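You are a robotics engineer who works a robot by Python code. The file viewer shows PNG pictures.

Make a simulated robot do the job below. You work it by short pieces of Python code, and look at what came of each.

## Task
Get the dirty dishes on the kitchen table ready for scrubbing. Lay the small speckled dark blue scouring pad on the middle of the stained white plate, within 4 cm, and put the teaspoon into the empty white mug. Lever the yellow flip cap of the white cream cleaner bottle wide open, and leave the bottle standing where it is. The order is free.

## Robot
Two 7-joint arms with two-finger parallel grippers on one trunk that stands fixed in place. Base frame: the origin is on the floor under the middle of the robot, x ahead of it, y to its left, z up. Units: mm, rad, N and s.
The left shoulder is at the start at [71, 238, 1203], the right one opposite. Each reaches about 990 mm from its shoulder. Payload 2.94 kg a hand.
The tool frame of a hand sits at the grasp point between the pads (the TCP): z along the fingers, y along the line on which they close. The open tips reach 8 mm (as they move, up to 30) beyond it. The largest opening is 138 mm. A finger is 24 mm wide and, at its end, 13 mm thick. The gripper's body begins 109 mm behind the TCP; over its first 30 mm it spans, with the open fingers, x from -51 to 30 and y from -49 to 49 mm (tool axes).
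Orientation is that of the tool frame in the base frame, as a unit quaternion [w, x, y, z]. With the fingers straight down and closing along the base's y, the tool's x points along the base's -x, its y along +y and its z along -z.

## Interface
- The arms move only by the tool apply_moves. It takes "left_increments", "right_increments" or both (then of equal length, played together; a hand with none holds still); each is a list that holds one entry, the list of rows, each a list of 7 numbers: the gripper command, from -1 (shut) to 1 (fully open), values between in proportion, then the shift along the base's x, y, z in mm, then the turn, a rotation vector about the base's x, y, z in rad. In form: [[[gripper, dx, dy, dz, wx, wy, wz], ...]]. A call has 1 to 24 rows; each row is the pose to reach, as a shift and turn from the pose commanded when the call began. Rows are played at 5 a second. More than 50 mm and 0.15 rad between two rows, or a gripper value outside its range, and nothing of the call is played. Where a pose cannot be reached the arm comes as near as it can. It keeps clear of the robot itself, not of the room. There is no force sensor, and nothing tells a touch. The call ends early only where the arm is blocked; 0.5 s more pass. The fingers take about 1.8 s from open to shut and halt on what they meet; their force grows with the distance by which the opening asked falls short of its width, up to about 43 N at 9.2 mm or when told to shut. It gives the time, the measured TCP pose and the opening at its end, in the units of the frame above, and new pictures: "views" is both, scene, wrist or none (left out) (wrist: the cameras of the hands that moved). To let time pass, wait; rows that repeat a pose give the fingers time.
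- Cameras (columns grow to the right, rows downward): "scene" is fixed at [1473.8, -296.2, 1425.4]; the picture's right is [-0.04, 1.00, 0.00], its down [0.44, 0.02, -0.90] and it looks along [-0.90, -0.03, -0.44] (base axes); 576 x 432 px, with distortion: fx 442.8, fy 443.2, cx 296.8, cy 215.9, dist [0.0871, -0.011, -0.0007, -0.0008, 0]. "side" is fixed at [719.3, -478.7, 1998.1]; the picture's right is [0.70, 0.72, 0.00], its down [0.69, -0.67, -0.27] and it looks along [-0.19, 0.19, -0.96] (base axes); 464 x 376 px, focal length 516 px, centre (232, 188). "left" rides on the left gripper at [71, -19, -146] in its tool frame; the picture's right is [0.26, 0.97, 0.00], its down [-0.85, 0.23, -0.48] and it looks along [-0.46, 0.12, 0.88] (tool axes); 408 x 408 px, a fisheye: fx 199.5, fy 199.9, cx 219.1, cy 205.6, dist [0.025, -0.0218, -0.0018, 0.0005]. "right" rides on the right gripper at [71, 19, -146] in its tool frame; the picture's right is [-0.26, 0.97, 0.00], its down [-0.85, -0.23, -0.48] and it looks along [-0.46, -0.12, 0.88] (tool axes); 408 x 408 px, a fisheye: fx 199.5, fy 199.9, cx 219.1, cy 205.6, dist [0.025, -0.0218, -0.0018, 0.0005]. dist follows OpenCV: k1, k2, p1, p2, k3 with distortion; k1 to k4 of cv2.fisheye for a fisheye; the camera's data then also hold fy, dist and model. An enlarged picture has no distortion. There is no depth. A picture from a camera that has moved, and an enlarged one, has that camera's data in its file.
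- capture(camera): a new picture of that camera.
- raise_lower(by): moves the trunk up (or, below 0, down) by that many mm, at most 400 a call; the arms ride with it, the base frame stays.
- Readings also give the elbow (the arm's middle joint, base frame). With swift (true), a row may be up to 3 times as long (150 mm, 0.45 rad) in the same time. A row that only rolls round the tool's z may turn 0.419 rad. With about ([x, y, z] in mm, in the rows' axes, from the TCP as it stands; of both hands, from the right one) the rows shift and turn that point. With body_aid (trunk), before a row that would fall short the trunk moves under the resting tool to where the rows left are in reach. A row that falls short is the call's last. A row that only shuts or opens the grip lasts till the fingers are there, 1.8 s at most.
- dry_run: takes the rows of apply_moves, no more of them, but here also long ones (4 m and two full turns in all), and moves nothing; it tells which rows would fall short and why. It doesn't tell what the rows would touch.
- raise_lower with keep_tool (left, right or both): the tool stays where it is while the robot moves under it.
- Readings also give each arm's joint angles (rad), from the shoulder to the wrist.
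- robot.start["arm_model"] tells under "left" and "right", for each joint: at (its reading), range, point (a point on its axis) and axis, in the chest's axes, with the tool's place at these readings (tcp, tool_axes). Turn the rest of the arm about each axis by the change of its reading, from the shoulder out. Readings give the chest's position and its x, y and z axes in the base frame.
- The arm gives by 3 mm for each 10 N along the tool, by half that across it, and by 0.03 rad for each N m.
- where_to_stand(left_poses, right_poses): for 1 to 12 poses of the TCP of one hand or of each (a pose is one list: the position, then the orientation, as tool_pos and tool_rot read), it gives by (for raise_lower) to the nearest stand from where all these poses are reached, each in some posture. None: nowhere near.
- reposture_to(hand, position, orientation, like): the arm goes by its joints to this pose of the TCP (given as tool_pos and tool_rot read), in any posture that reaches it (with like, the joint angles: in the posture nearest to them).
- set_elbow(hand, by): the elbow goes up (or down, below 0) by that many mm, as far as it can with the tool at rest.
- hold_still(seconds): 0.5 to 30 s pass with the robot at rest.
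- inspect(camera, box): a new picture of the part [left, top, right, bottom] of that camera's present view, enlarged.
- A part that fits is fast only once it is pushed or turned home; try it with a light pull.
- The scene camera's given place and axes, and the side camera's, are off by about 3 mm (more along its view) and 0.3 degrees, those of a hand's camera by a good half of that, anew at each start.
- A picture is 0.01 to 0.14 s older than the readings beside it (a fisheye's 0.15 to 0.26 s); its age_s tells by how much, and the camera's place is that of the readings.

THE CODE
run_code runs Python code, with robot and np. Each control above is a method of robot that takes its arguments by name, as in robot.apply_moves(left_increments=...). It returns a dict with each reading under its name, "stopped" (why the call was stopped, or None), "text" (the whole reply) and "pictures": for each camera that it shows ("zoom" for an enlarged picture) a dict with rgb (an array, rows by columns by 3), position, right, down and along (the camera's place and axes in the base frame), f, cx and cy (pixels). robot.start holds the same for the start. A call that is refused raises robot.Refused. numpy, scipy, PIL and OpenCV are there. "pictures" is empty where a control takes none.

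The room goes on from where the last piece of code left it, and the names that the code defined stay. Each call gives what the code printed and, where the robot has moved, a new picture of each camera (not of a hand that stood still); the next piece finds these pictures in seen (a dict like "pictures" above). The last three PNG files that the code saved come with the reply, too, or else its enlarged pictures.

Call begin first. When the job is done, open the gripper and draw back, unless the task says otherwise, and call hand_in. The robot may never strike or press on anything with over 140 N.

Request:
begin()

```text
The code runs in /workdir/runs/start0.
time: 0.0
left_tool_pos: [584.2, -77.0, 1346.2]
left_tool_rot: [0.0, 0.0, 1.0, -0.001]
left_finger_gap: 138.0
left_joint angles: [2.402, 0.316, -1.368, 0.663, 2.161, -2.011, 1.002]
left_elbow: [341.4, 129.9, 1442.7]
right_tool_pos: [360.1, -490.2, 1182.5]
right_tool_rot: [0.001, 0.002, 1.0, 0.0]
right_finger_gap: 137.8
right_joint angles: [-0.489, 1.796, 1.239, 2.049, 2.135, -2.011, 0.675]
right_elbow: [65.2, -608.5, 1278.5]
trunk travel left (down, up): [-341.0, 393.0]
chest position: [33.9, -0.9, 1170.4]
chest axes: [[0.9958, -0.0004, -0.0915], [0.0004, 1.0, 0.0006], [0.0915, -0.0006, 0.9958]]
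at 0 s; pictures: scene, right, left, side
```

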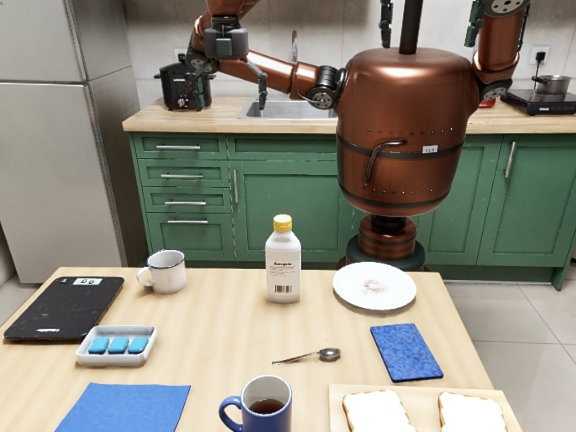

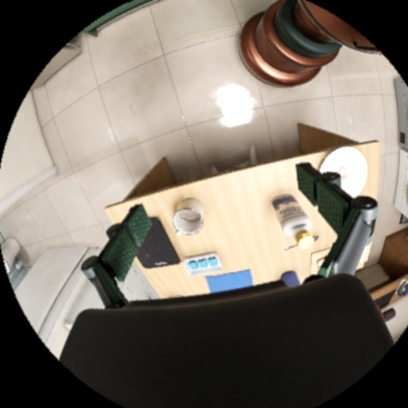

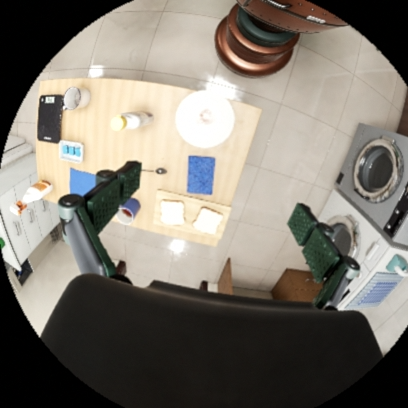

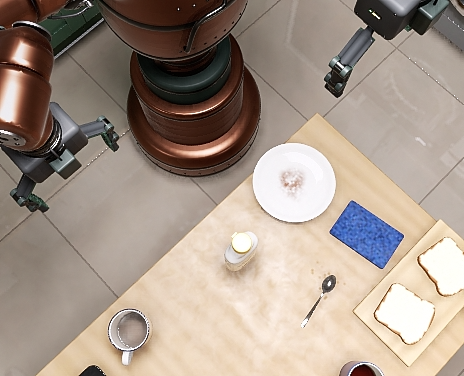

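```python
print(robot.start.keys())
for k,v in robot.start.items():
    if k not in('pictures','text'): print(k,v)
for c,p in robot.start['pictures'].items():
    print(c,{k:v for k,v in p.items() if k!='rgb'})
r=robot.inspect(camera='scene',box=[235,205,335,310])
r=robot.inspect(camera='side',box=[200,210,280,290])
r=robot.inspect(camera='scene',box=[260,300,460,400])
print(r['text'])
print({k:v for k,v in r['pictures']['zoom'].items() if k!='rgb'}, r['pictures']['zoom']['rgb'].shape)
```

```text
dict_keys(['stopped', 'text', 'time', 'left_tool_pos', 'left_tool_rot', 'left_finger_gap', 'left_joint angles', 'left_elbow', 'right_tool_pos', 'right_tool_rot', 'right_finger_gap', 'right_joint angles', 'right_elbow', 'trunk travel left (down, up)', 'chest position', 'chest axes', 'pictures', 'arm_model'])
stopped None
time 0.0
left_tool_pos [584.2, -77.0, 1346.2]
left_tool_rot [0.0, 0.0, 1.0, -0.001]
left_finger_gap 138.0
left_joint angles [2.402, 0.316, -1.368, 0.663, 2.161, -2.011, 1.002]
left_elbow [341.4, 129.9, 1442.7]
right_tool_pos [360.1, -490.2, 1182.5]
right_tool_rot [0.001, 0.002, 1.0, 0.0]
right_finger_gap 137.8
right_joint angles [-0.489, 1.796, 1.239, 2.049, 2.135, -2.011, 0.675]
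right_elbow [65.2, -608.5, 1278.5]
trunk travel left (down, up) [-341.0, 393.0]
chest position [33.9, -0.9, 1170.4]
chest axes [[0.9958, -0.0004, -0.0915], [0.0004, 1.0, 0.0006], [0.0915, -0.0006, 0.9958]]
arm_model {'left': {'at': [2.40105, 0.31678, -1.36799, 0.66323, 2.16124, -2.0101, 1.00182], 'range': [[-1.15192, 2.96706], [-0.40143, 2.56563], [-2.56563, 2.56563], [0.03491, 2.51327], [-2.86234, 2.86234], [-2.00713, 2.00713], [-3.00197, 3.00197]], 'point': [[19.6, 175.6, 0.0], [34.3, 238.3, 36.2], [110.1, 215.7, 116.0], [282.4, 131.7, 297.5], [348.4, 68.0, 366.9], [508.3, -75.8, 482.1], [513.3, -75.9, 427.4]], 'axis': [[0.0001, -0.9555, -0.295], [-0.7384, -0.199, 0.6444], [-0.6743, 0.2018, -0.7104], [0.7255, 0.0017, -0.6882], [-0.4466, 0.7621, -0.4689], [-0.8389, -0.5388, -0.0768], [-0.0917, 0.0009, 0.9958]], 'slides': [False, False, False, False, False, False, False], 'tcp': [531.9, -76.0, 226.2], 'tool_axes': [[-0.9958, 0.0, -0.0917], [0.0001, 1.0, -0.0009], [0.0917, -0.0009, -0.9958]]}, 'right': {'at': [-0.48904, 1.79577, 1.23831, 2.04884, 2.13401, -2.00992, 0.67544], 'range': [[-1.15192, 2.96706], [-0.40143, 2.56563], [-2.56563, 2.56563], [0.03491, 2.51327], [-2.86234, 2.86234], [-2.00713, 2.00713], [-3.00197, 3.00197]], 'point': [[19.6, -174.3, 0.2], [9.3, -247.5, 2.6], [5.3, -356.7, 28.7], [19.2, -607.2, 110.7], [102.4, -570.1, 180.9], [299.4, -488.3, 299.4], [304.5, -488.4, 244.6]], 'axis': [[-0.0001, -0.9552, 0.296], [-0.8829, 0.1391, 0.4485], [-0.0354, -0.9721, 0.232], [-0.6818, 0.1932, 0.7056], [0.665, 0.5655, 0.4878], [0.6217, -0.7811, 0.058], [0.0917, -0.0009, -0.9958]], 'slides': [False, False, False, False, False, False, False], 'tcp': [323.0, -488.6, 43.5], 'tool_axes': [[-0.9958, 0.001, -0.0917], [0.0011, 1.0, -0.0008], [0.0917, -0.0009, -0.9958]]}}
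scene {'position': array([1473.8, -296.2, 1425.4]), 'right': array([-0.035 ,  0.9994,  0.    ]), 'down': array([ 0.4361,  0.0153, -0.8998]), 'along': array([-0.8992, -0.0314, -0.4363]), 'f': 442.8, 'cx': 296.8, 'cy': 215.9, 'fy': 443.2, 'dist': array([ 0.0871, -0.011 , -0.0007, -0.0008,  0.    ]), 'model': 'radial', 'age_s': 0.103}
right {'position': array([ 287.9, -471.3, 1326. ]), 'right': array([ 0.2645,  0.9644, -0.0011]), 'down': array([ 0.8479, -0.2321,  0.4766]), 'along': array([ 0.4594, -0.127 , -0.8791]), 'f': 199.5, 'cx': 219.1, 'cy': 205.6, 'fy': 199.9, 'dist': array([ 0.025 , -0.0218, -0.0018,  0.0005]), 'model': 'fisheye', 'age_s': 0.212}
left {'position': array([ 512.2,  -97.2, 1491.6]), 'right': array([-2.603e-01,  9.655e-01, -7.000e-04]), 'down': array([0.8494, 0.2294, 0.4751]), 'along': array([ 0.4589,  0.1231, -0.8799]), 'f': 199.5, 'cx': 219.1, 'cy': 205.6, 'fy': 199.9, 'dist': array([ 0.025 , -0.0218, -0.0018,  0.0005]), 'model': 'fisheye', 'age_s': 0.237}
side {'position': array([ 719.3, -478.7, 1998.1]), 'right': array([0.6952, 0.7188, 0.    ]), 'down': array([ 0.6929, -0.6701, -0.2664]), 'along': array([-0.1915,  0.1852, -0.9639]), 'f': 516.5, 'cx': 232.0, 'cy': 188.0, 'age_s': 0.081}
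2.91 times; it has an f, cx and cy of its own
{'position': array([1473.8, -296.2, 1425.4]), 'right': array([-0.035 ,  0.9994,  0.    ]), 'down': array([ 0.4361,  0.0153, -0.8998]), 'along': array([-0.8992, -0.0314, -0.4363]), 'f': 1290.2, 'cx': 106.6, 'cy': -167.5, 'age_s': 0.103} (435, 576, 3)
at 0 s; pictures: 002_zoom.png, 003_zoom.png, 004_zoom.png
```

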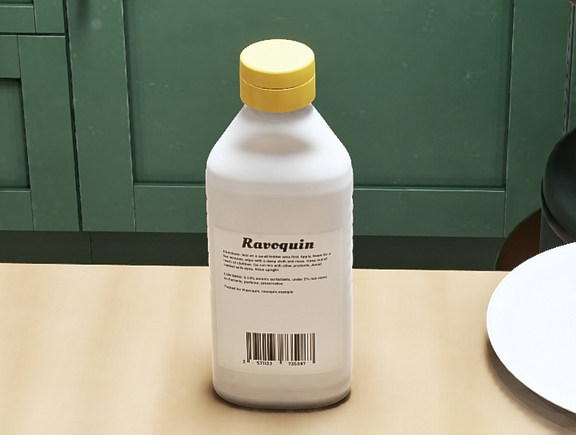

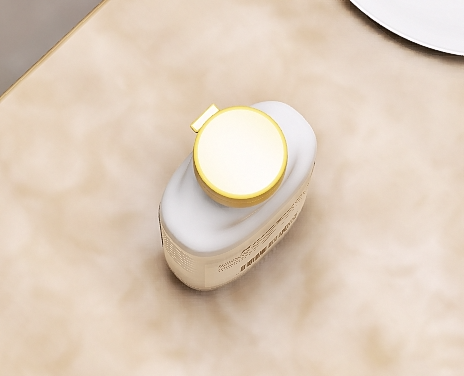

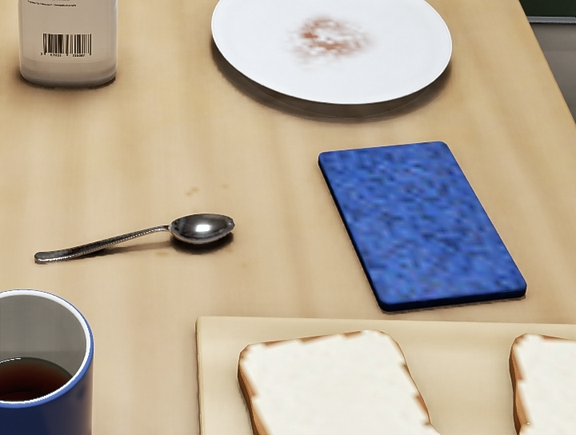

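```python
import cv2
from PIL import Image
from scipy.spatial.transform import Rotation as Rot
np.set_printoptions(precision=3,suppress=True,linewidth=150)
def ray(p,u,v):
    f=p['f'];fy=p.get('fy',f)
    K=np.array([[f,0,p['cx']],[0,fy,p['cy']],[0,0,1]],float)
    m=p.get('model')
    if m=='fisheye':
        x=(u-p['cx'])/f;y=(v-p['cy'])/fy
        td=np.hypot(x,y);k=p['dist'];t=td
        for _ in range(30):
            g=t*(1+k[0]*t**2+k[1]*t**4+k[2]*t**6+k[3]*t**8)-td
            t-=g/(1+3*k[0]*t**2+5*k[1]*t**4+7*k[2]*t**6+9*k[3]*t**8)
        s=np.sin(t)/max(td,1e-9)
        d=np.array([x*s,y*s,np.cos(t)])
    elif m=='radial':
        x,y=cv2.undistortPoints(np.array([[[u,v]]],float),K,np.array(p['dist'])).ravel()
        d=np.array([x,y,1])
    else: d=np.array([(u-p['cx'])/f,(v-p['cy'])/fy,1])
    w=d[0]*np.array(p['right'])+d[1]*np.array(p['down'])+d[2]*np.array(p['along'])
    return np.array(p['position'],float),w/np.linalg.norm(w)
def proj(p,X):
    X=np.atleast_2d(np.array(X,float))-p['position']
    c=np.stack([X@p['right'],X@p['down'],X@p['along']],1)
    f=p['f'];fy=p.get('fy',f);m=p.get('model')
    if m=='fisheye':
        r=np.hypot(c[:,0],c[:,1]);t=np.arctan2(r,c[:,2]);k=p['dist']
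        td=t*(1+k[0]*t**2+k[1]*t**4+k[2]*t**6+k[3]*t**8)
        x=c[:,0]/r*td;y=c[:,1]/r*td
    else:
        x=c[:,0]/c[:,2];y=c[:,1]/c[:,2]
        if m=='radial':
            k=p['dist'];r2=x*x+y*y;s=1+k[0]*r2+k[1]*r2*r2+k[4]*r2**3
            x,y=x*s+2*k[2]*x*y+k[3]*(r2+2*x*x),y*s+k[2]*(r2+2*y*y)+2*k[3]*x*y
    return np.stack([x*f+p['cx'],y*fy+p['cy']],1).squeeze()
def tri(*obs):
    A=np.zeros((3,3));b=np.zeros(3);rs=[ray(*o) for o in obs]
    for o,d in rs:
        M=np.eye(3)-np.outer(d,d);A+=M;b+=M@o
    X=np.linalg.solve(A,b)
    return X,np.array([np.linalg.norm(np.cross(X-o,d)) for o,d in rs])
def onz(p,u,v,z):
    o,d=ray(p,u,v);return o+d*(z-o[2])/d[2]
def zoom(cam,box,name=None):
    p=robot.inspect(camera=cam,box=[int(round(b)) for b in box])['pictures']['zoom']
    if name: Image.fromarray(p['rgb']).save(name)
    return p
S=robot.start['pictures']
print('cap',tri((S['scene'],283,218),(S['side'],241.5,241.5),(S['left'],117,123),(S['right'],306,241)))
print('plate',tri((S['scene'],374,287),(S['side'],292,182),(S['left'],205,116)))
print('corner',tri((S['scene'],439,272),(S['side'],318,114),(S['left'],262,109),(S['right'],378,141)))
print('padcorner',tri((S['scene'],371,327),(S['side'],330,231),(S['left'],188,156)))
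print('padcorner',tri((S['scene'],414,323),(S['side'],353,200),(S['left'],215,157)))
print('padcorner',tri((S['scene'],443,375),(S['side'],405,235),(S['left'],212,194)))
print('padcorner',tri((S['scene'],392,380),(S['side'],383,269),(S['left'],187,192)))
print('spoon bowl',tri((S['scene'],329,354),(S['side'],329,284),(S['left'],161,171)))
print('spoon end',tri((S['scene'],273,363),(S['side'],302,327)))
print('mug',tri((S['scene'],166,259),(S['side'],129,329),(S['right'],189,218)))
z1=zoom('side',[290,265,350,335],'a.png')
z2=zoom('side',[95,295,165,370],'b.png')
z3=zoom('scene',[120,235,215,305],'c.png')
```

```text
cap (array([ 605.865, -351.884,  994.288]), array([6.304, 6.41 , 2.377, 3.537]))
plate (array([ 563.356, -135.117,  792.525]), array([3.519, 7.656, 6.118]))
corner (array([480.757,  42.993, 780.379]), array([ 7.049, 10.024,  4.298,  9.268]))
padcorner (array([ 713.352, -159.438,  794.981]), array([4.234, 6.065, 3.369]))
padcorner (array([696.292, -64.656, 794.18 ]), array([4.812, 9.074, 6.352]))
padcorner (array([840.039, -39.788, 793.066]), array([6.275, 8.594, 5.012]))
padcorner (array([ 857.175, -136.278,  792.57 ]), array([6.147, 8.187, 5.233]))
spoon bowl (array([ 795.534, -250.532,  792.246]), array([5.462, 6.345, 4.103]))
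spoon end (array([ 823.42 , -362.284,  794.277]), array([2.51, 2.51]))
mug (array([ 557.952, -637.628,  853.819]), array([9.424, 6.452, 8.086]))
at 0 s; pictures: a.png, b.png, c.png
```

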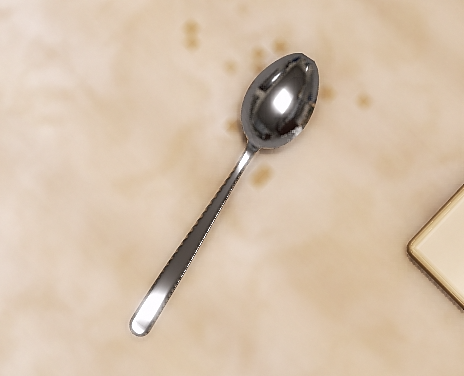

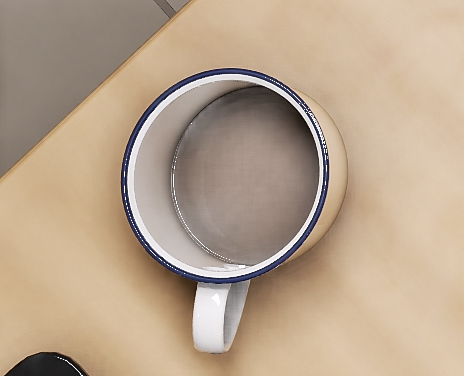

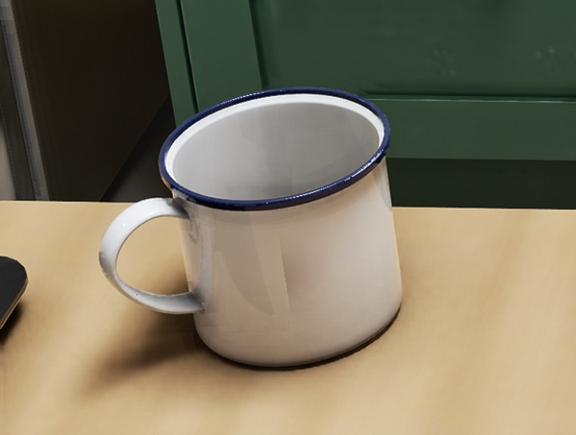

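```python
ST={k:v for k,v in robot.start.items() if k not in('pictures','arm_model')}
def q2R(q): return Rot.from_quat([q[1],q[2],q[3],q[0]]).as_matrix()
def R2q(R):
    q=Rot.from_matrix(R).as_quat();return [float(q[3]),float(q[0]),float(q[1]),float(q[2])]
def rv(v): return Rot.from_rotvec(np.array(v,float)).as_matrix()
def Rx(d): return rv([np.radians(d),0,0])
def Ry(d): return rv([0,np.radians(d),0])
def Rz(d): return rv([0,0,np.radians(d)])
R0=np.diag([-1.,1,-1])
def upd(r):
    for k,v in r.items():
        if k!='pictures': ST[k]=v
def meas(h): return np.array(ST[h+'_tool_pos'],float),q2R(ST[h+'_tool_rot'])
CMD={h:meas(h) for h in('left','right')}
G={'left':1.,'right':1.}
def sync(h=None):
    for k in ([h] if h else ['left','right']): CMD[k]=meas(k)
def gg(mm): return float(np.clip(mm/138*2-1,-1,1))
def show(h):
    p,R=meas(h)
    print(h,'pos',p,'cmd',CMD[h][0],'rot err',np.round(Rot.from_matrix(R@CMD[h][1].T).as_rotvec(),3),'gap',ST[h+'_finger_gap'],'q',ST[h+'_joint angles'],'elbow',ST[h+'_elbow'],'stopped',ST['stopped'])
def path(p0,Ra,p1,Rb,step,rstep):
    w=Rot.from_matrix(Rb@Ra.T).as_rotvec()
    n=max(1,int(np.ceil(max(np.linalg.norm(p1-p0)/step,np.linalg.norm(w)/rstep)-1e-9)))
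    return [(p0+(p1-p0)*i/n,rv(w*i/n)@Ra) for i in range(1,n+1)]
def torows(h,poses,g):
    p0,Ra=CMD[h]
    return [[float(g)]+[float(x) for x in (p-p0)]+[float(x) for x in Rot.from_matrix(R@Ra.T).as_rotvec()] for p,R in poses]
def play(h,poses,g=None,**kw):
    if g is None: g=G[h]
    G[h]=g
    for i in range(0,len(poses),24):
        ch=poses[i:i+24]
        r=robot.apply_moves(**{h+'_increments':[torows(h,ch,g)]},**kw);upd(r)
        CMD[h]=ch[-1]
        if r['stopped']:
            print('STOPPED',r['text']);sync(h);show(h);return False
    show(h);return True
def go(h,p=None,R=None,g=None,step=35,rstep=0.11,**kw):
    p0,Ra=CMD[h]
    p=p0 if p is None else np.array(p,float);R=Ra if R is None else R
    return play(h,path(p0,Ra,p,R,step,rstep),g,**kw)
def rel(h,d,**kw): return go(h,CMD[h][0]+np.array(d,float),**kw)
def grip(h,g,n=2): return play(h,[CMD[h]]*n,g)
def dry(h,wps):
    ps=[];p0,Ra=CMD[h]
    for p,R in wps:
        ps.append((np.array(p,float),R))
    r=robot.dry_run(**{h+'_increments':[torows(h,ps,G[h])]});print(r['text']);return r
def cap(c): return robot.capture(camera=c)['pictures'][c]
dry('left',[([700,-90,1100],R0),([777,-100,950],Rz(10)@R0),([777,-100,790],Rz(10)@R0),([777,-100,880],Rz(10)@R0),([563,-135,880],Rz(10)@R0),([563,-135,795],Rz(10)@R0)])
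```

```text
left hand would fall short: row 2, 3, 4, 5 (row 2: the arm is stretched; short by 125.0 mm and 0.122 rad; another posture of the arm reaches the last pose; with body_aid the robot looks for a place from which the rows are in reach)
at 0 s; pictures: scene, side
```

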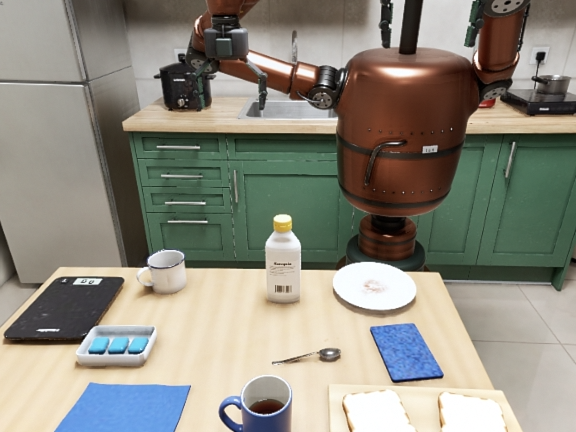

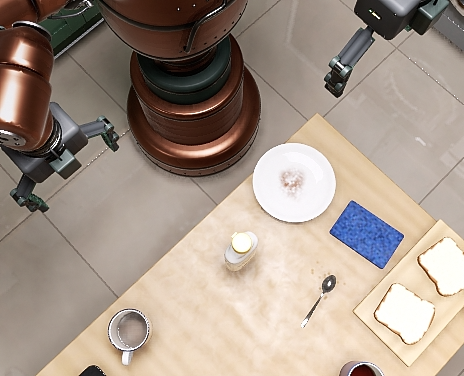

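```python
def P7(p,R): return [float(x) for x in p]+R2q(R)
def wts(l=None,r=None):
    kw={}
    if l: kw['left_poses']=[P7(*x) for x in l]
    if r: kw['right_poses']=[P7(*x) for x in r]
    x=robot.where_to_stand(**kw);print(x['text']);return x
Rp=Rz(10)@R0
wts(l=[([777,-100,790],Rp),([777,-100,880],Rp),([563,-135,880],Rp),([563,-135,795],Rp)])
wts(r=[([777,-100,790],Rp),([777,-100,880],Rp),([563,-135,880],Rp),([563,-135,795],Rp)])
Rs=Rz(13-90)@R0
wts(r=[([812,-320,790],Rz(13+90)@R0)])
wts(r=[([812,-320,790],Rs)])
wts(r=[([812,-320,790],Rs),([812,-320,900],Rs)])
for by in range(1): print(ST)
```

```text
by: None
by: None
by: -300.0
by: -300.0
by: None
{'stopped': None, 'text': 'time: 0.0\nleft_tool_pos: [584.2, -77.0, 1346.2]\nleft_tool_rot: [0.0, 0.0, 1.0, -0.001]\nleft_finger_gap: 138.0\nleft_joint angles: [2.402, 0.316, -1.368, 0.663, 2.161, -2.011, 1.002]\nleft_elbow: [341.4, 129.9, 1442.7]\nright_tool_pos: [360.1, -490.2, 1182.5]\nright_tool_rot: [0.001, 0.002, 1.0, 0.0]\nright_finger_gap: 137.8\nright_joint angles: [-0.489, 1.796, 1.239, 2.049, 2.135, -2.011, 0.675]\nright_elbow: [65.2, -608.5, 1278.5]\ntrunk travel left (down, up): [-341.0, 393.0]\nchest position: [33.9, -0.9, 1170.4]\nchest axes: [[0.9958, -0.0004, -0.0915], [0.0004, 1.0, 0.0006], [0.0915, -0.0006, 0.9958]]', 'time': 0.0, 'left_tool_pos': [584.2, -77.0, 1346.2], 'left_tool_rot': [0.0, 0.0, 1.0, -0.001], 'left_finger_gap': 138.0, 'left_joint angles': [2.402, 0.316, -1.368, 0.663, 2.161, -2.011, 1.002], 'left_elbow': [341.4, 129.9, 1442.7], 'right_tool_pos': [360.1, -490.2, 1182.5], 'right_tool_rot': [0.001, 0.002, 1.0, 0.0], 'right_finger_gap': 137.8, 'right_joint angles': [-0.489, 1.796, 1.239, 2.049, 2.135, -2.011, 0.675], 'right_elbow': [65.2, -608.5, 1278.5], 'trunk travel left (down, up)':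 [-341.0, 393.0], 'chest position': [33.9, -0.9, 1170.4], 'chest axes': [[0.9958, -0.0004, -0.0915], [0.0004, 1.0, 0.0006], [0.0915, -0.0006, 0.9958]]}
at 0 s; pictures: scene, side
```

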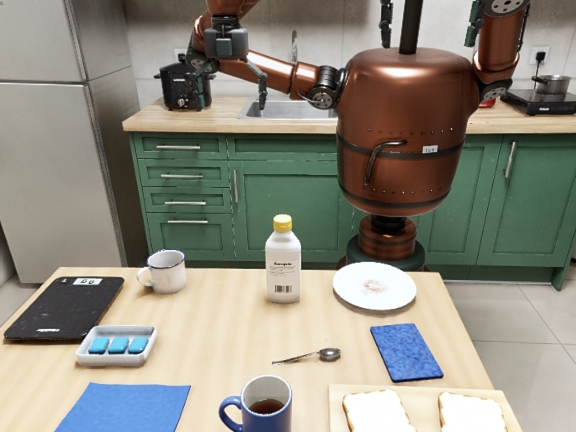

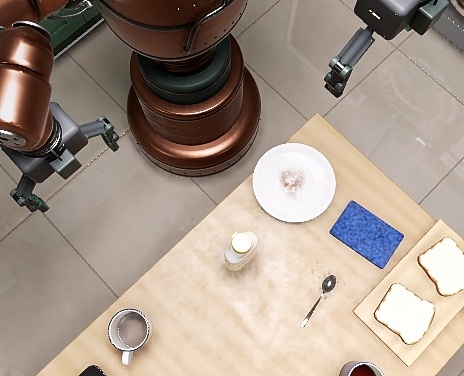

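```python
for t in (15,30,45):
    Rp=Rz(10)@Ry(-t)@R0
    print('pad tilt',t,Rp[:,2])
    wts(l=[([777,-100,790],Rp),([777,-100,870],Rp),([563,-135,870],Rp),([563,-135,795],Rp)])
    wts(r=[([777,-100,790],Rp),([777,-100,870],Rp),([563,-135,870],Rp),([563,-135,795],Rp)])
for t in (0,8,15):
  for s in (0,15,30):
    Rs=Rz(14)@Ry(-t)@Rx(s)@Rz(90)@R0
    print('spoon',t,s,Rs[:,2])
    wts(r=[([812,-320,790],Rs),([790,-320,850],Rs)])
```

```text
pad tilt 15 [ 0.255  0.045 -0.966]
by: -300.0
by: -100.0
pad tilt 30 [ 0.492  0.087 -0.866]
by: -300.0
by: -100.0
pad tilt 45 [ 0.696  0.123 -0.707]
by: -200.0
by: -100.0
spoon 0 0 [ 0.  0. -1.]
by: -300.0
spoon 0 15 [-0.063  0.251 -0.966]
by: None
spoon 0 30 [-0.121  0.485 -0.866]
by: None
spoon 8 0 [ 0.135  0.034 -0.99 ]
by: -300.0
spoon 8 15 [ 0.068  0.284 -0.957]
by: -300.0
spoon 8 30 [-0.004  0.514 -0.858]
by: None
spoon 15 0 [ 0.251  0.063 -0.966]
by: -300.0
spoon 15 15 [ 0.18   0.312 -0.933]
by: -300.0
spoon 15 30 [ 0.097  0.539 -0.837]
by: -300.0
at 0 s; pictures: scene, side
```

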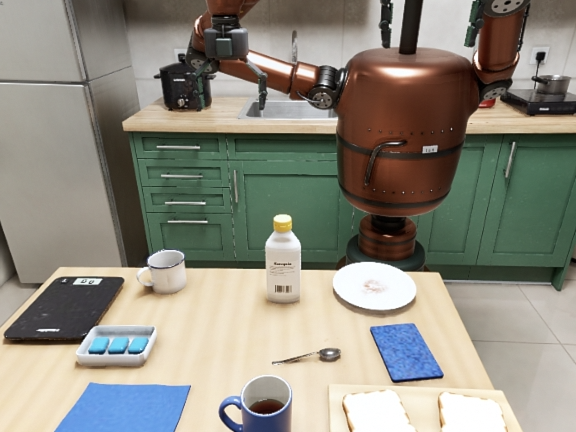

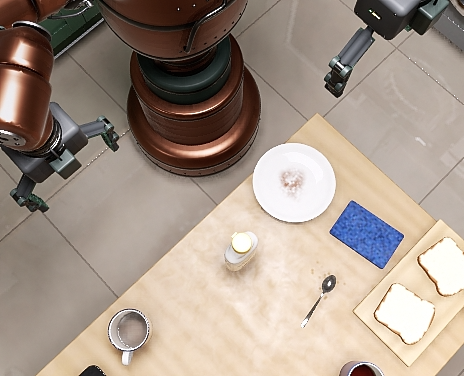

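```python
AM=robot.start['arm_model']
def chest(): return np.array(ST['chest position'],float),np.array(ST['chest axes'],float).T
def fk(h,q,ch=None):
    m=AM[h];c,C=ch if ch is not None else chest()
    R=np.eye(3);t=np.zeros(3);pts=[]
    for i in range(7):
        a=np.array(m['axis'][i]);a=a/np.linalg.norm(a);p=np.array(m['point'][i])
        pts.append(R@p+t)
        Ri=rv(a*(q[i]-m['at'][i]))
        t=R@(p-Ri@p)+t;R=R@Ri
    tcp=R@np.array(m['tcp'])+t;Rt=R@np.array(m['tool_axes']).T
    return c+C@tcp,C@Rt,np.array([c+C@p for p in pts])
for h in('left','right'):
    p,R,pts=fk(h,ST[h+'_joint angles']);print(p,R,pts,sep='\n')
R1=Ry(-25)@R0
dry('left',[([600,-40,1200],R1),([650,-80,1050],R1)])
```

```text
[ 583.805  -77.491 1347.222]
[[-1.     0.001  0.001]
 [ 0.001  1.     0.001]
 [-0.001  0.001 -1.   ]]
[[  53.488  174.692 1168.712]
 [  71.45   237.36  1203.467]
 [ 154.15   214.577 1276.034]
 [ 342.106  130.16  1441.054]
 [ 414.064   66.322 1504.117]
 [ 583.603  -77.752 1604.207]
 [ 583.602  -77.753 1549.279]]
[ 359.035 -489.509 1184.052]
[[-1.     0.    -0.001]
 [ 0.     1.    -0.001]
 [ 0.001 -0.001 -1.   ]]
[[  53.366 -175.208 1168.701]
 [  43.301 -248.405 1171.989]
 [  41.676 -357.615 1198.301]
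 [  62.94  -608.147 1278.599]
 [ 152.173 -571.066 1340.96 ]
 [ 359.144 -489.283 1441.037]
 [ 359.167 -489.367 1386.   ]]
every row is in reach
at 0 s; pictures: scene, side
```

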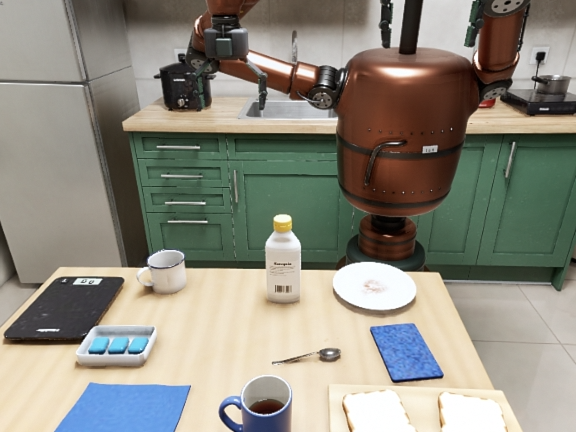

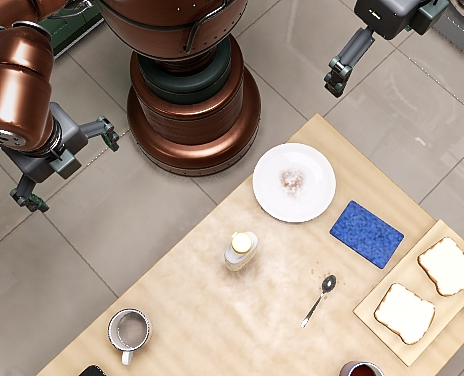

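```python
go('left',[600,-40,1230],R1)
CH=[chest()]
upd(robot.raise_lower(by=-100));sync();CH.append(chest());print(ST['text'])
```

```text
left pos [ 600.7  -43.  1230.1] cmd [ 600.  -40. 1230.] rot err [ 0.    -0.001 -0.002] gap 138.0 q [2.377, 0.731, -1.602, 1.726, 1.885, -1.363, 1.445] elbow [340.7, 285.5, 1459.2] stopped None
time: 3.4
left_tool_pos: [599.2, -40.1, 1132.5]
left_tool_rot: [0.217, 0.0, 0.976, 0.0]
left_finger_gap: 138.0
left_joint angles: [2.1, 0.709, -1.096, 1.826, 1.63, -1.773, 1.587]
left_elbow: [438.1, 299.5, 1261.6]
right_tool_pos: [358.4, -489.8, 1082.8]
right_tool_rot: [0.0, 0.002, 1.0, 0.001]
right_finger_gap: 137.8
right_joint angles: [-0.862, 1.723, 1.698, 2.11, 2.162, -2.005, 0.675]
right_elbow: [63.3, -608.4, 1179.7]
trunk travel left (down, up): [-241.0, 493.0]
chest position: [61.9, -0.1, 1072.0]
chest axes: [[0.9851, 0.0, -0.1718], [0.0001, 1.0, 0.0002], [0.1718, -0.0002, 0.9851]]
at 3 s; pictures: scene, right, left, side
```

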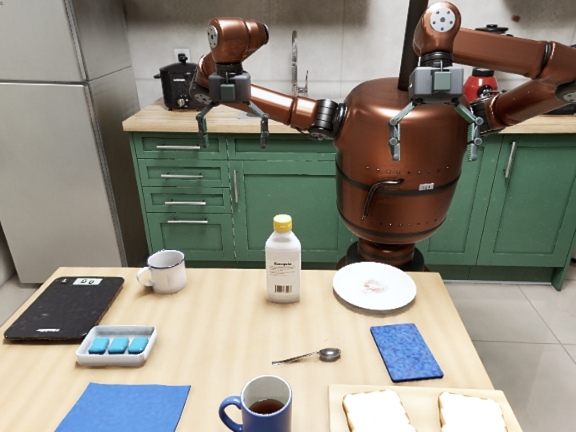

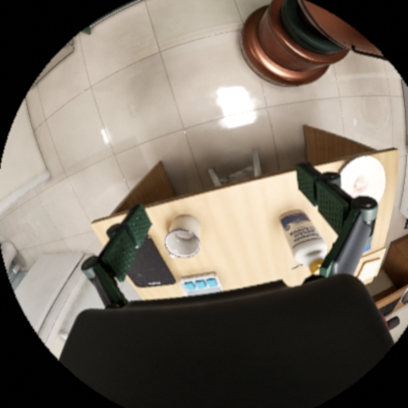

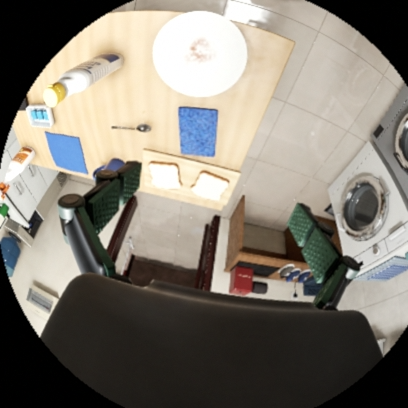

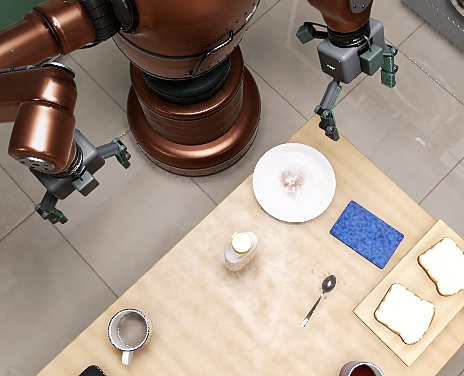

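```python
L1=seen['left'];R1p=seen['right']
zL1=zoom('left',[150,80,250,180],'a.png')
zR1=zoom('right',[265,200,345,280],'b.png')
zL2=zoom('left',[30,40,130,140],'c.png')
```

```text
at 3 s; pictures: a.png, b.png, c.png
```

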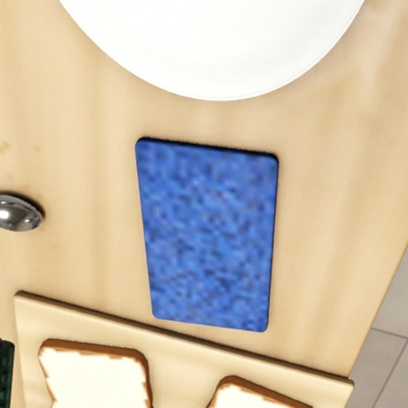

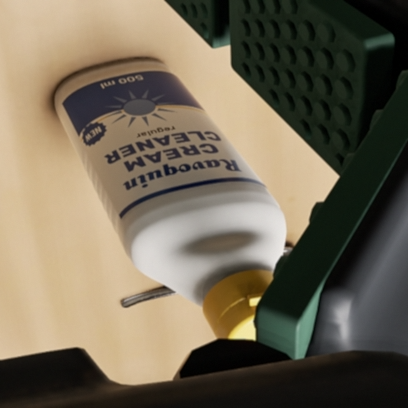

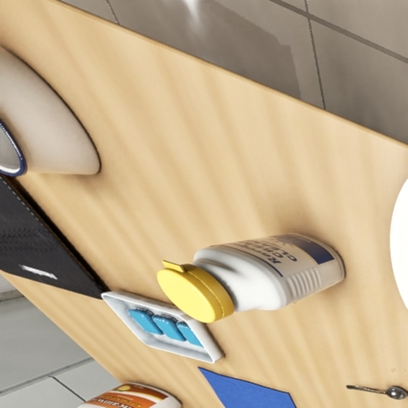

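```python
go('right',[470,-560,1100],Ry(-45)@R0)
upd(robot.raise_lower(by=-100,keep_tool='both'));sync();CH.append(chest());print(ST['text'])
```

```text
right pos [ 470.3 -558.8 1102.2] cmd [ 470. -560. 1100.] rot err [-0.001  0.003  0.002] gap 137.8 q [-0.763, 1.433, 1.497, 2.232, 1.658, -1.311, 0.435] elbow [-17.5, -616.9, 1100.9] stopped None
time: 7.6
left_tool_pos: [599.7, -41.1, 1131.0]
left_tool_rot: [0.216, 0.0, 0.976, 0.002]
left_finger_gap: 138.0
left_joint angles: [2.353, 0.707, -0.981, 1.696, 1.752, -1.948, 1.564]
left_elbow: [456.0, 278.3, 1203.4]
right_tool_pos: [470.9, -558.9, 1101.8]
right_tool_rot: [0.383, -0.002, 0.924, -0.002]
right_finger_gap: 137.8
right_joint angles: [-0.667, 1.497, 1.833, 2.094, 1.81, -1.588, 0.426]
right_elbow: [47.9, -615.3, 1021.8]
trunk travel left (down, up): [-141.0, 593.0]
chest position: [103.2, -1.1, 971.3]
chest axes: [[0.9588, 0.0002, -0.2842], [0.0, 1.0, 0.0006], [0.2842, -0.0006, 0.9588]]
at 8 s; pictures: scene, right, side
```

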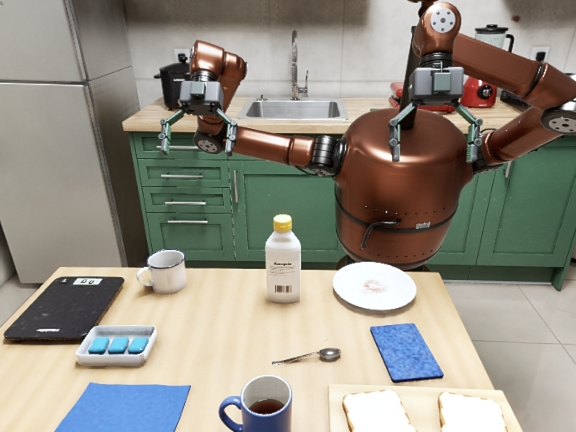

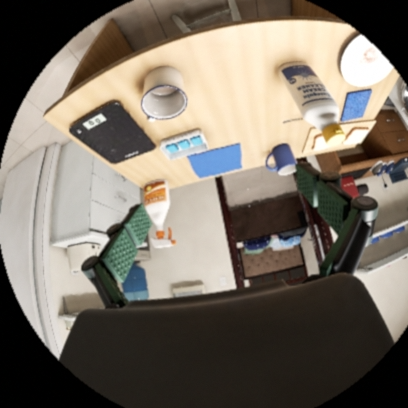

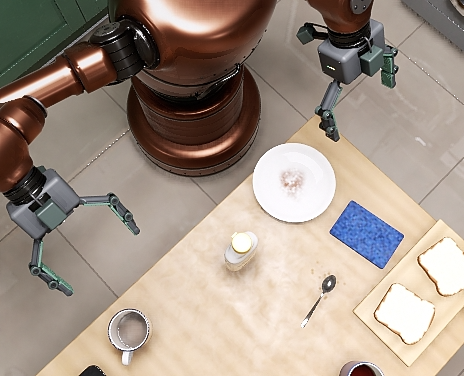

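```python
R2p=seen['right']
Rp=Rz(10)@Ry(-30)@R0
go('left',[660,-90,980],Rp)
upd(robot.raise_lower(by=-100,keep_tool='both'));sync();CH.append(chest());print(ST['text'])
L2=cap('left')
zL3=zoom('left',[130,60,290,220],'a.png')
```

```text
left pos [660.  -89.6 980.6] cmd [660. -90. 980.] rot err [-0.    -0.     0.004] gap 138.0 q [2.33, 0.606, -1.37, 1.761, 1.573, -1.642, 1.82] elbow [474.1, 241.0, 1174.7] stopped None
time: 11.5
left_tool_pos: [661.0, -90.1, 980.7]
left_tool_rot: [0.259, -0.085, 0.962, 0.022]
left_finger_gap: 138.0
left_joint angles: [2.581, 0.639, -1.246, 1.698, 1.698, -1.815, 1.789]
left_elbow: [496.5, 235.4, 1112.4]
right_tool_pos: [472.6, -561.3, 1101.2]
right_tool_rot: [0.382, -0.001, 0.924, -0.003]
right_finger_gap: 137.8
right_joint angles: [-0.565, 1.653, 2.199, 1.873, 1.855, -1.932, 0.45]
right_elbow: [146.2, -612.4, 954.5]
trunk travel left (down, up): [-41.0, 693.0]
chest position: [150.2, -1.1, 870.5]
chest axes: [[0.9099, 0.0003, -0.4148], [0.0001, 1.0, 0.0009], [0.4148, -0.0009, 0.9099]]
at 11 s; pictures: scene, left, side, a.png
```

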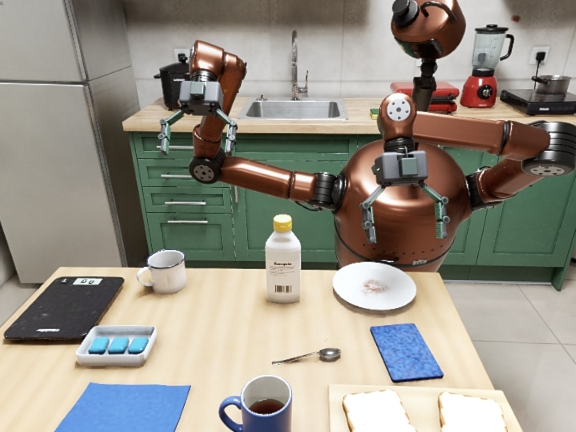

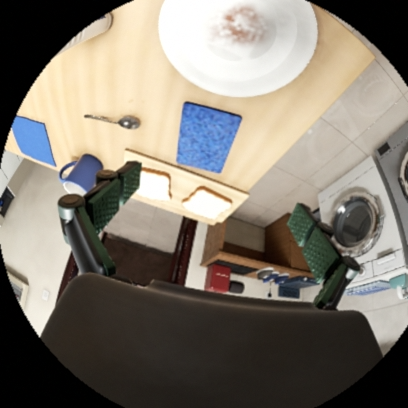

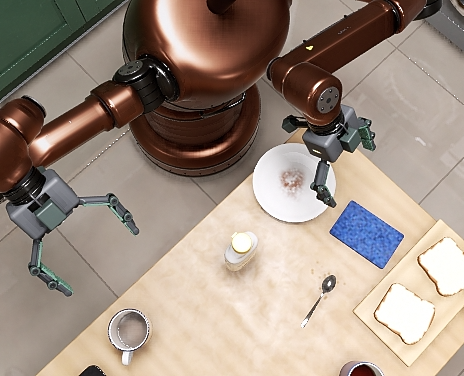

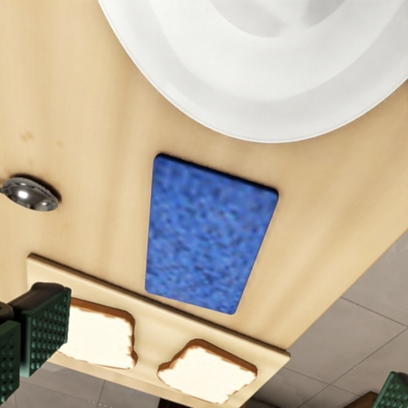

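```python
zS1=zoom('scene',[260,300,460,400])
cs=[(317,153),(443,141),(528,289),(381,305)]
c1=[(135,140),(278,156),(267,333),(153,317)]
c3=[(155,155),(279,193),(235,316),(145,291)]
for a,b,c in zip(cs,c1,c3):
    print(tri((zS1,*a),(zL1,*b),(zL3,*c)), tri((zL1,*b),(zL3,*c)))
print('stain',tri((zS1,193,190),(zL1,5,148),(zL3,28,136)))
print('stain',tri((zS1,225,186),(zL3,57,145)))
print('board corner',tri((zS1,198,318),(zL1,16,295),(zL3,27,257)))
zP=zoom('left',[150,0,330,110],'a.png')
zP2=zoom('scene',[325,250,425,320],'b.png')
zP3=zoom('left',[70,85,150,165],'c.png')
```

```text
(array([ 707.997, -158.967,  789.519]), array([6.999, 4.833, 2.32 ])) (array([ 715.071, -157.216,  778.451]), array([1.15, 1.15]))
(array([690.234, -63.215, 790.465]), array([5.921, 5.201, 1.642])) (array([698.884, -58.463, 775.595]), array([1.528, 1.528]))
(array([836.844, -36.845, 790.624]), array([6.277, 4.537, 1.909])) (array([843.225, -32.613, 785.164]), array([1.062, 1.062]))
(array([ 853.806, -134.475,  788.979]), array([6.537, 4.471, 2.176])) (array([ 858.437, -131.609,  785.15 ]), array([1.154, 1.154]))
stain (array([ 744.857, -252.12 ,  782.011]), array([7.279, 4.968, 2.362]))
stain (array([ 740.112, -231.901,  784.116]), array([3.929, 3.929]))
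board corner (array([ 870.323, -252.839,  788.732]), array([6.588, 5.148, 1.73 ]))
at 11 s; pictures: a.png, b.png, c.png
```

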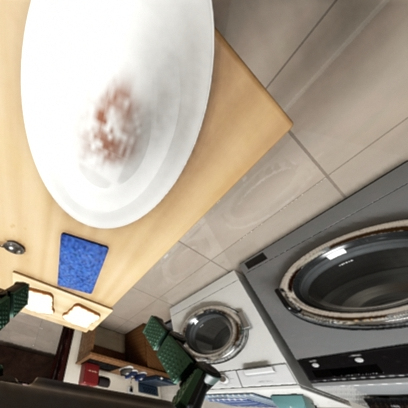

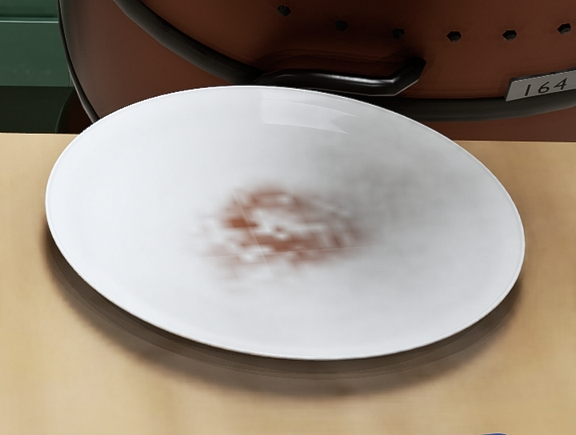

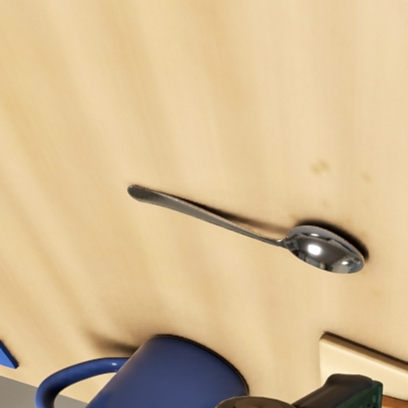

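```python
zL4=zP3
Rp=Rz(10)@Ry(-15)@R0
dry('left',[([790,-20,900],Rp),([760,-150,900],Rp)])
go('left',[790,-20,900],Rp)
L3=cap('left')
def zat(cam,X,half,name=None,ref=None):
    p=ref or cap(cam);u,v=proj(p,X);H,W=p['rgb'].shape[:2]
    hy=half*H/W
    b=[max(0,u-half),max(0,v-hy),min(W,u+half),min(H,v+hy)]
    return zoom(cam,b,name)
zL5=zat('left',[775,-110,785],80,'a.png',L3)
zL6=zat('left',[800,-290,785],45,'b.png',L3)
zS2=zat('scene',[800,-20,900],70,'c.png')
PZ2=meas('left')
```

```text
every row is in reach
left pos [789.8 -20.2 897.9] cmd [790. -20. 900.] rot err [-0.003  0.004 -0.003] gap 138.0 q [2.36, 0.66, -1.279, 1.353, 1.693, -1.744, 1.393] elbow [535.2, 257.8, 1045.7] stopped None
at 13 s; pictures: scene, left, side, a.png, b.png, c.png
```

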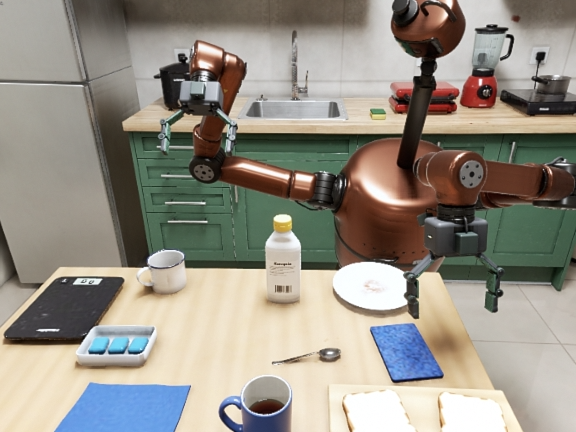

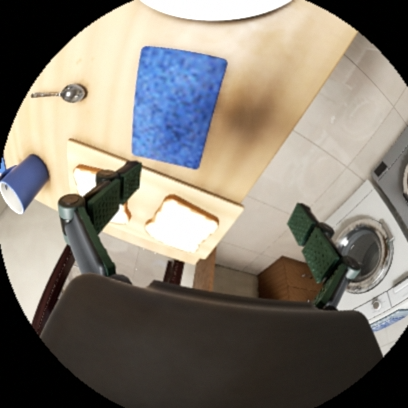

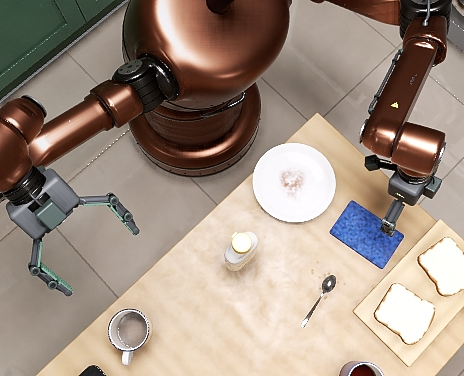

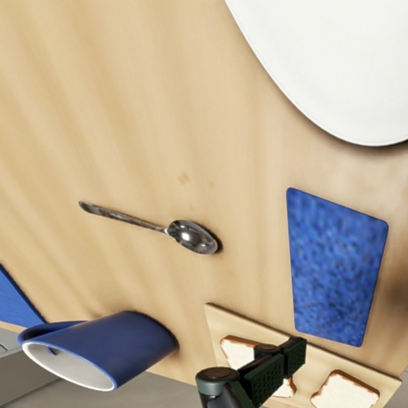

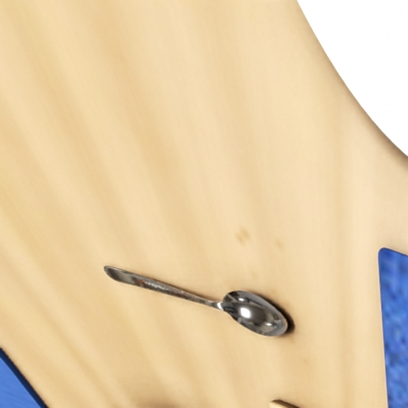

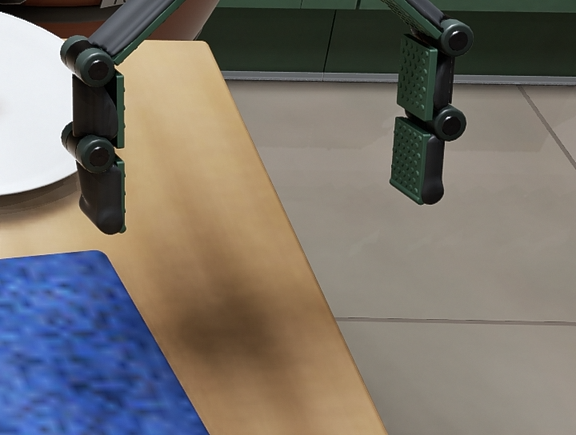

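```python
from scipy.optimize import least_squares
# tag each picture by its camera; hand cams: correction given in tool frame -> need tool R
def tag(p,c,Rt=None):
    p['cam']=c
    if Rt is not None: p['Rt']=Rt
    return p
def toolR(full,c):
    s=1 if c=='left' else -1
    ref=robot.start['pictures'][c];Rs=q2R(robot.start[c+'_tool_rot'])
    B=lambda p:np.array([p['right'],p['down'],p['along']]).T
    return B(full)@B(ref).T@Rs
for p in(zS1,zS2,zP2,z3,S['scene']): tag(p,'scene')
for p in(z1,z2,S['side']): tag(p,'side')
for full,zs in((L1,[zL1,zL2]),(L2,[zL3,zL4,zP]),(L3,[zL5,zL6]),(S['left'],[])):
    Rt=toolR(full,'left')
    for p in [full]+zs: tag(p,'left',Rt)
for full,zs in((R1p,[zR1]),(R2p,[]),(S['right'],[])):
    Rt=toolR(full,'right')
    for p in [full]+zs: tag(p,'right',Rt)
COR={c:np.zeros(6) for c in('scene','side','left','right')}
def cor(p,C=None):
    C=C or COR;x=C[p['cam']];Rt=p.get('Rt',np.eye(3))
    q=dict(p);dR=rv(Rt@x[3:]);q['position']=np.array(p['position'])+Rt@x[:3]
    for k in('right','down','along'): q[k]=dR@np.array(p[k])
    return q
OBS={
'A':[(zS1,317,153),(zL1,135,140),(zL3,155,155),(zL5,288,186)],
'B':[(zS1,443,141),(zL1,278,156),(zL3,279,193),(zL5,390,223)],
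'C':[(zS1,528,289),(zL1,267,333),(zL3,235,316),(zL5,361,348)],
'D':[(zS1,381,305),(zL1,153,317),(zL3,145,291),(zL5,295,331)],
'st1':[(zS1,193,190),(zL1,5,148),(zL3,28,136),(zL4,320,166),(zL5,183,179),(zL6,242,236)],
'st2':[(zS1,225,186),(zL3,57,145),(zL4,367,177),(zL5,212,185),(zL6,278,244)],
'send':[(zS1,34,258),(zL4,128,189),(zL5,79,204),(zL6,104,268),(z1,135,336)],
'stip':[(zS1,235,222),(zL4,364,266),(zL5,217,249),(zL6,287,329),(z1,307,53)],
'neck':[(zS1,170,228),(zL4,283,242),(zL5,166,231),(zL6,220,305),(z1,252,148)],
'board':[(zS1,198,318),(zL1,16,295),(zL3,27,257),(zL5,205,305),(z1,407,249)],
}
def BA(verbose=True):
    global PT
    names=list(OBS);cams=list(COR)
    X0=np.array([tri(*[(cor(p),u,v) for p,u,v in OBS[n]])[0] for n in names])
    sig={'scene':[4]*3+[.0052]*3,'side':[4]*3+[.0052]*3,'left':[1.7]*3+[.003]*3,'right':[1.7]*3+[.003]*3}
    def res(x):
        C={c:x[6*i:6*i+6] for i,c in enumerate(cams)};X=x[24:].reshape(-1,3);r=[]
        for n,P in zip(names,X):
            for p,u,v in OBS[n]:
                o,d=ray(cor(p,C),u,v);e=np.cross(P-o,d);L=np.linalg.norm(P-o)
                s=np.hypot(0.7,L*0.002) if p['cam'] in('left','right') else 0.8
                r+=list(e/s)
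        for c in cams: r+=list(C[c]/sig[c])
        return np.array(r)
    s=least_squares(res,np.concatenate([COR[c] for c in cams]+[X0.ravel()]),x_scale=np.array(([1]*3+[.002]*3)*4+[1]*X0.size),loss='soft_l1')
    for i,c in enumerate(cams): COR[c]=s.x[6*i:6*i+6]
    PT=dict(zip(names,s.x[24:].reshape(-1,3)))
    if verbose:
        for c in cams: print(c,COR[c][:3],np.degrees(COR[c][3:]))
        for n in names:
            print(n,PT[n],np.array([np.linalg.norm(np.cross(PT[n]-ray(cor(p),u,v)[0],ray(cor(p),u,v)[1])) for p,u,v in OBS[n]]).round(1))
BA()
print(proj(cor(z1),[PT['st1'],PT['st2']]))
```

```text
scene [2.997 2.835 0.854] [ 0.046 -0.169 -0.363]
side [-1.477 -0.332  0.796] [-0.002  0.181 -0.203]
left [-0.991 -0.182  1.169] [ 0.244 -0.293 -0.11 ]
right [-0.  0.  0.] [ 0. -0. -0.]
A [ 712.549 -157.302  788.664] [0.4 0.6 0.9 1.2]
B [695.911 -61.024 788.542] [0.3 1.2 2.  0.2]
C [843.297 -35.604 789.112] [0.2 1.2 0.7 0.5]
D [ 859.962 -133.59   789.038] [0.4 1.1 0.1 0.4]
st1 [ 749.213 -251.108  783.073] [0.2 1.6 0.4 0.8 0.6 0.2]
st2 [ 743.211 -227.806  782.485] [0.3 2.5 0.1 1.2 0.2]
send [ 818.743 -360.929  782.979] [0.3 0.1 0.7 1.6 1.2]
stip [ 792.651 -223.196  793.695] [0.6 0.7 1.3 1.2 3.3]
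neck [ 799.54  -269.665  794.278] [1.  0.3 0.8 0.8 0.7]
board [ 875.316 -252.203  790.184] [0.2 2.1 0.7 1.1 0.6]
[[190.986  34.175]
 [217.421 -12.995]]
at 13 s; pictures: none, as the robot has not moved
```

```python
def pic(c):
    p=cap(c);return tag(p,c,toolR(p,c) if c in('left','right') else None)
def Z(cam,X,half,name=None):
    f=pic(cam);p=zat(cam,X,half,name,cor(f));return tag(p,cam,f.get('Rt'))
def draw(p,pts,name,col=(255,0,0),scale=1,r=2,lines=False):
    im=np.ascontiguousarray(p['rgb'].copy())
    if scale!=1: im=cv2.resize(im,None,fx=scale,fy=scale,interpolation=cv2.INTER_CUBIC)
    uv=(np.atleast_2d(proj(cor(p),pts))+.5)*scale-.5
    for u,v in uv: cv2.circle(im,(int(round(u)),int(round(v))),r,col,-1)
    if name: Image.fromarray(im).save(name)
    return im
Rp=Rz(9.5)@Ry(-10)@R0
dry('left',[([778,-97,850],Rp),([778,-97,800],Rp),([778,-97,860],Rp),([565,-133,860],Rp),([565,-133,805],Rp)])
go('left',[775,-97,870],Rp,g=gg(104));grip('left',gg(104))
p,R=meas('left');g=ST['left_finger_gap']
zz=Z('scene',p,48)
pts=[p+R@np.array([x,s*g/2,z]) for s in(-1,1) for x in(-12,12) for z in(0,10,20,30)]
draw(zz,pts,'a.png',scale=2)
zl=Z('left',p+R@np.array([0,g/2,10]),35)
draw(zl,pts,'b.png',scale=2)
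```

```text
every row is in reach
left pos [774.2 -96.3 867.7] cmd [775. -97. 870.] rot err [-0.003  0.002  0.001] gap 103.9 q [2.354, 0.464, -1.258, 1.173, 1.712, -1.756, 1.405] elbow [540.1, 186.5, 1029.1] stopped None
left pos [774.5 -96.4 869.6] cmd [775. -97. 870.] rot err [-0.002 -0.     0.001] gap 103.9 q [2.367, 0.475, -1.281, 1.182, 1.731, -1.742, 1.407] elbow [538.9, 191.2, 1035.0] stopped None
at 16 s; pictures: scene, left, side, a.png, b.png
```

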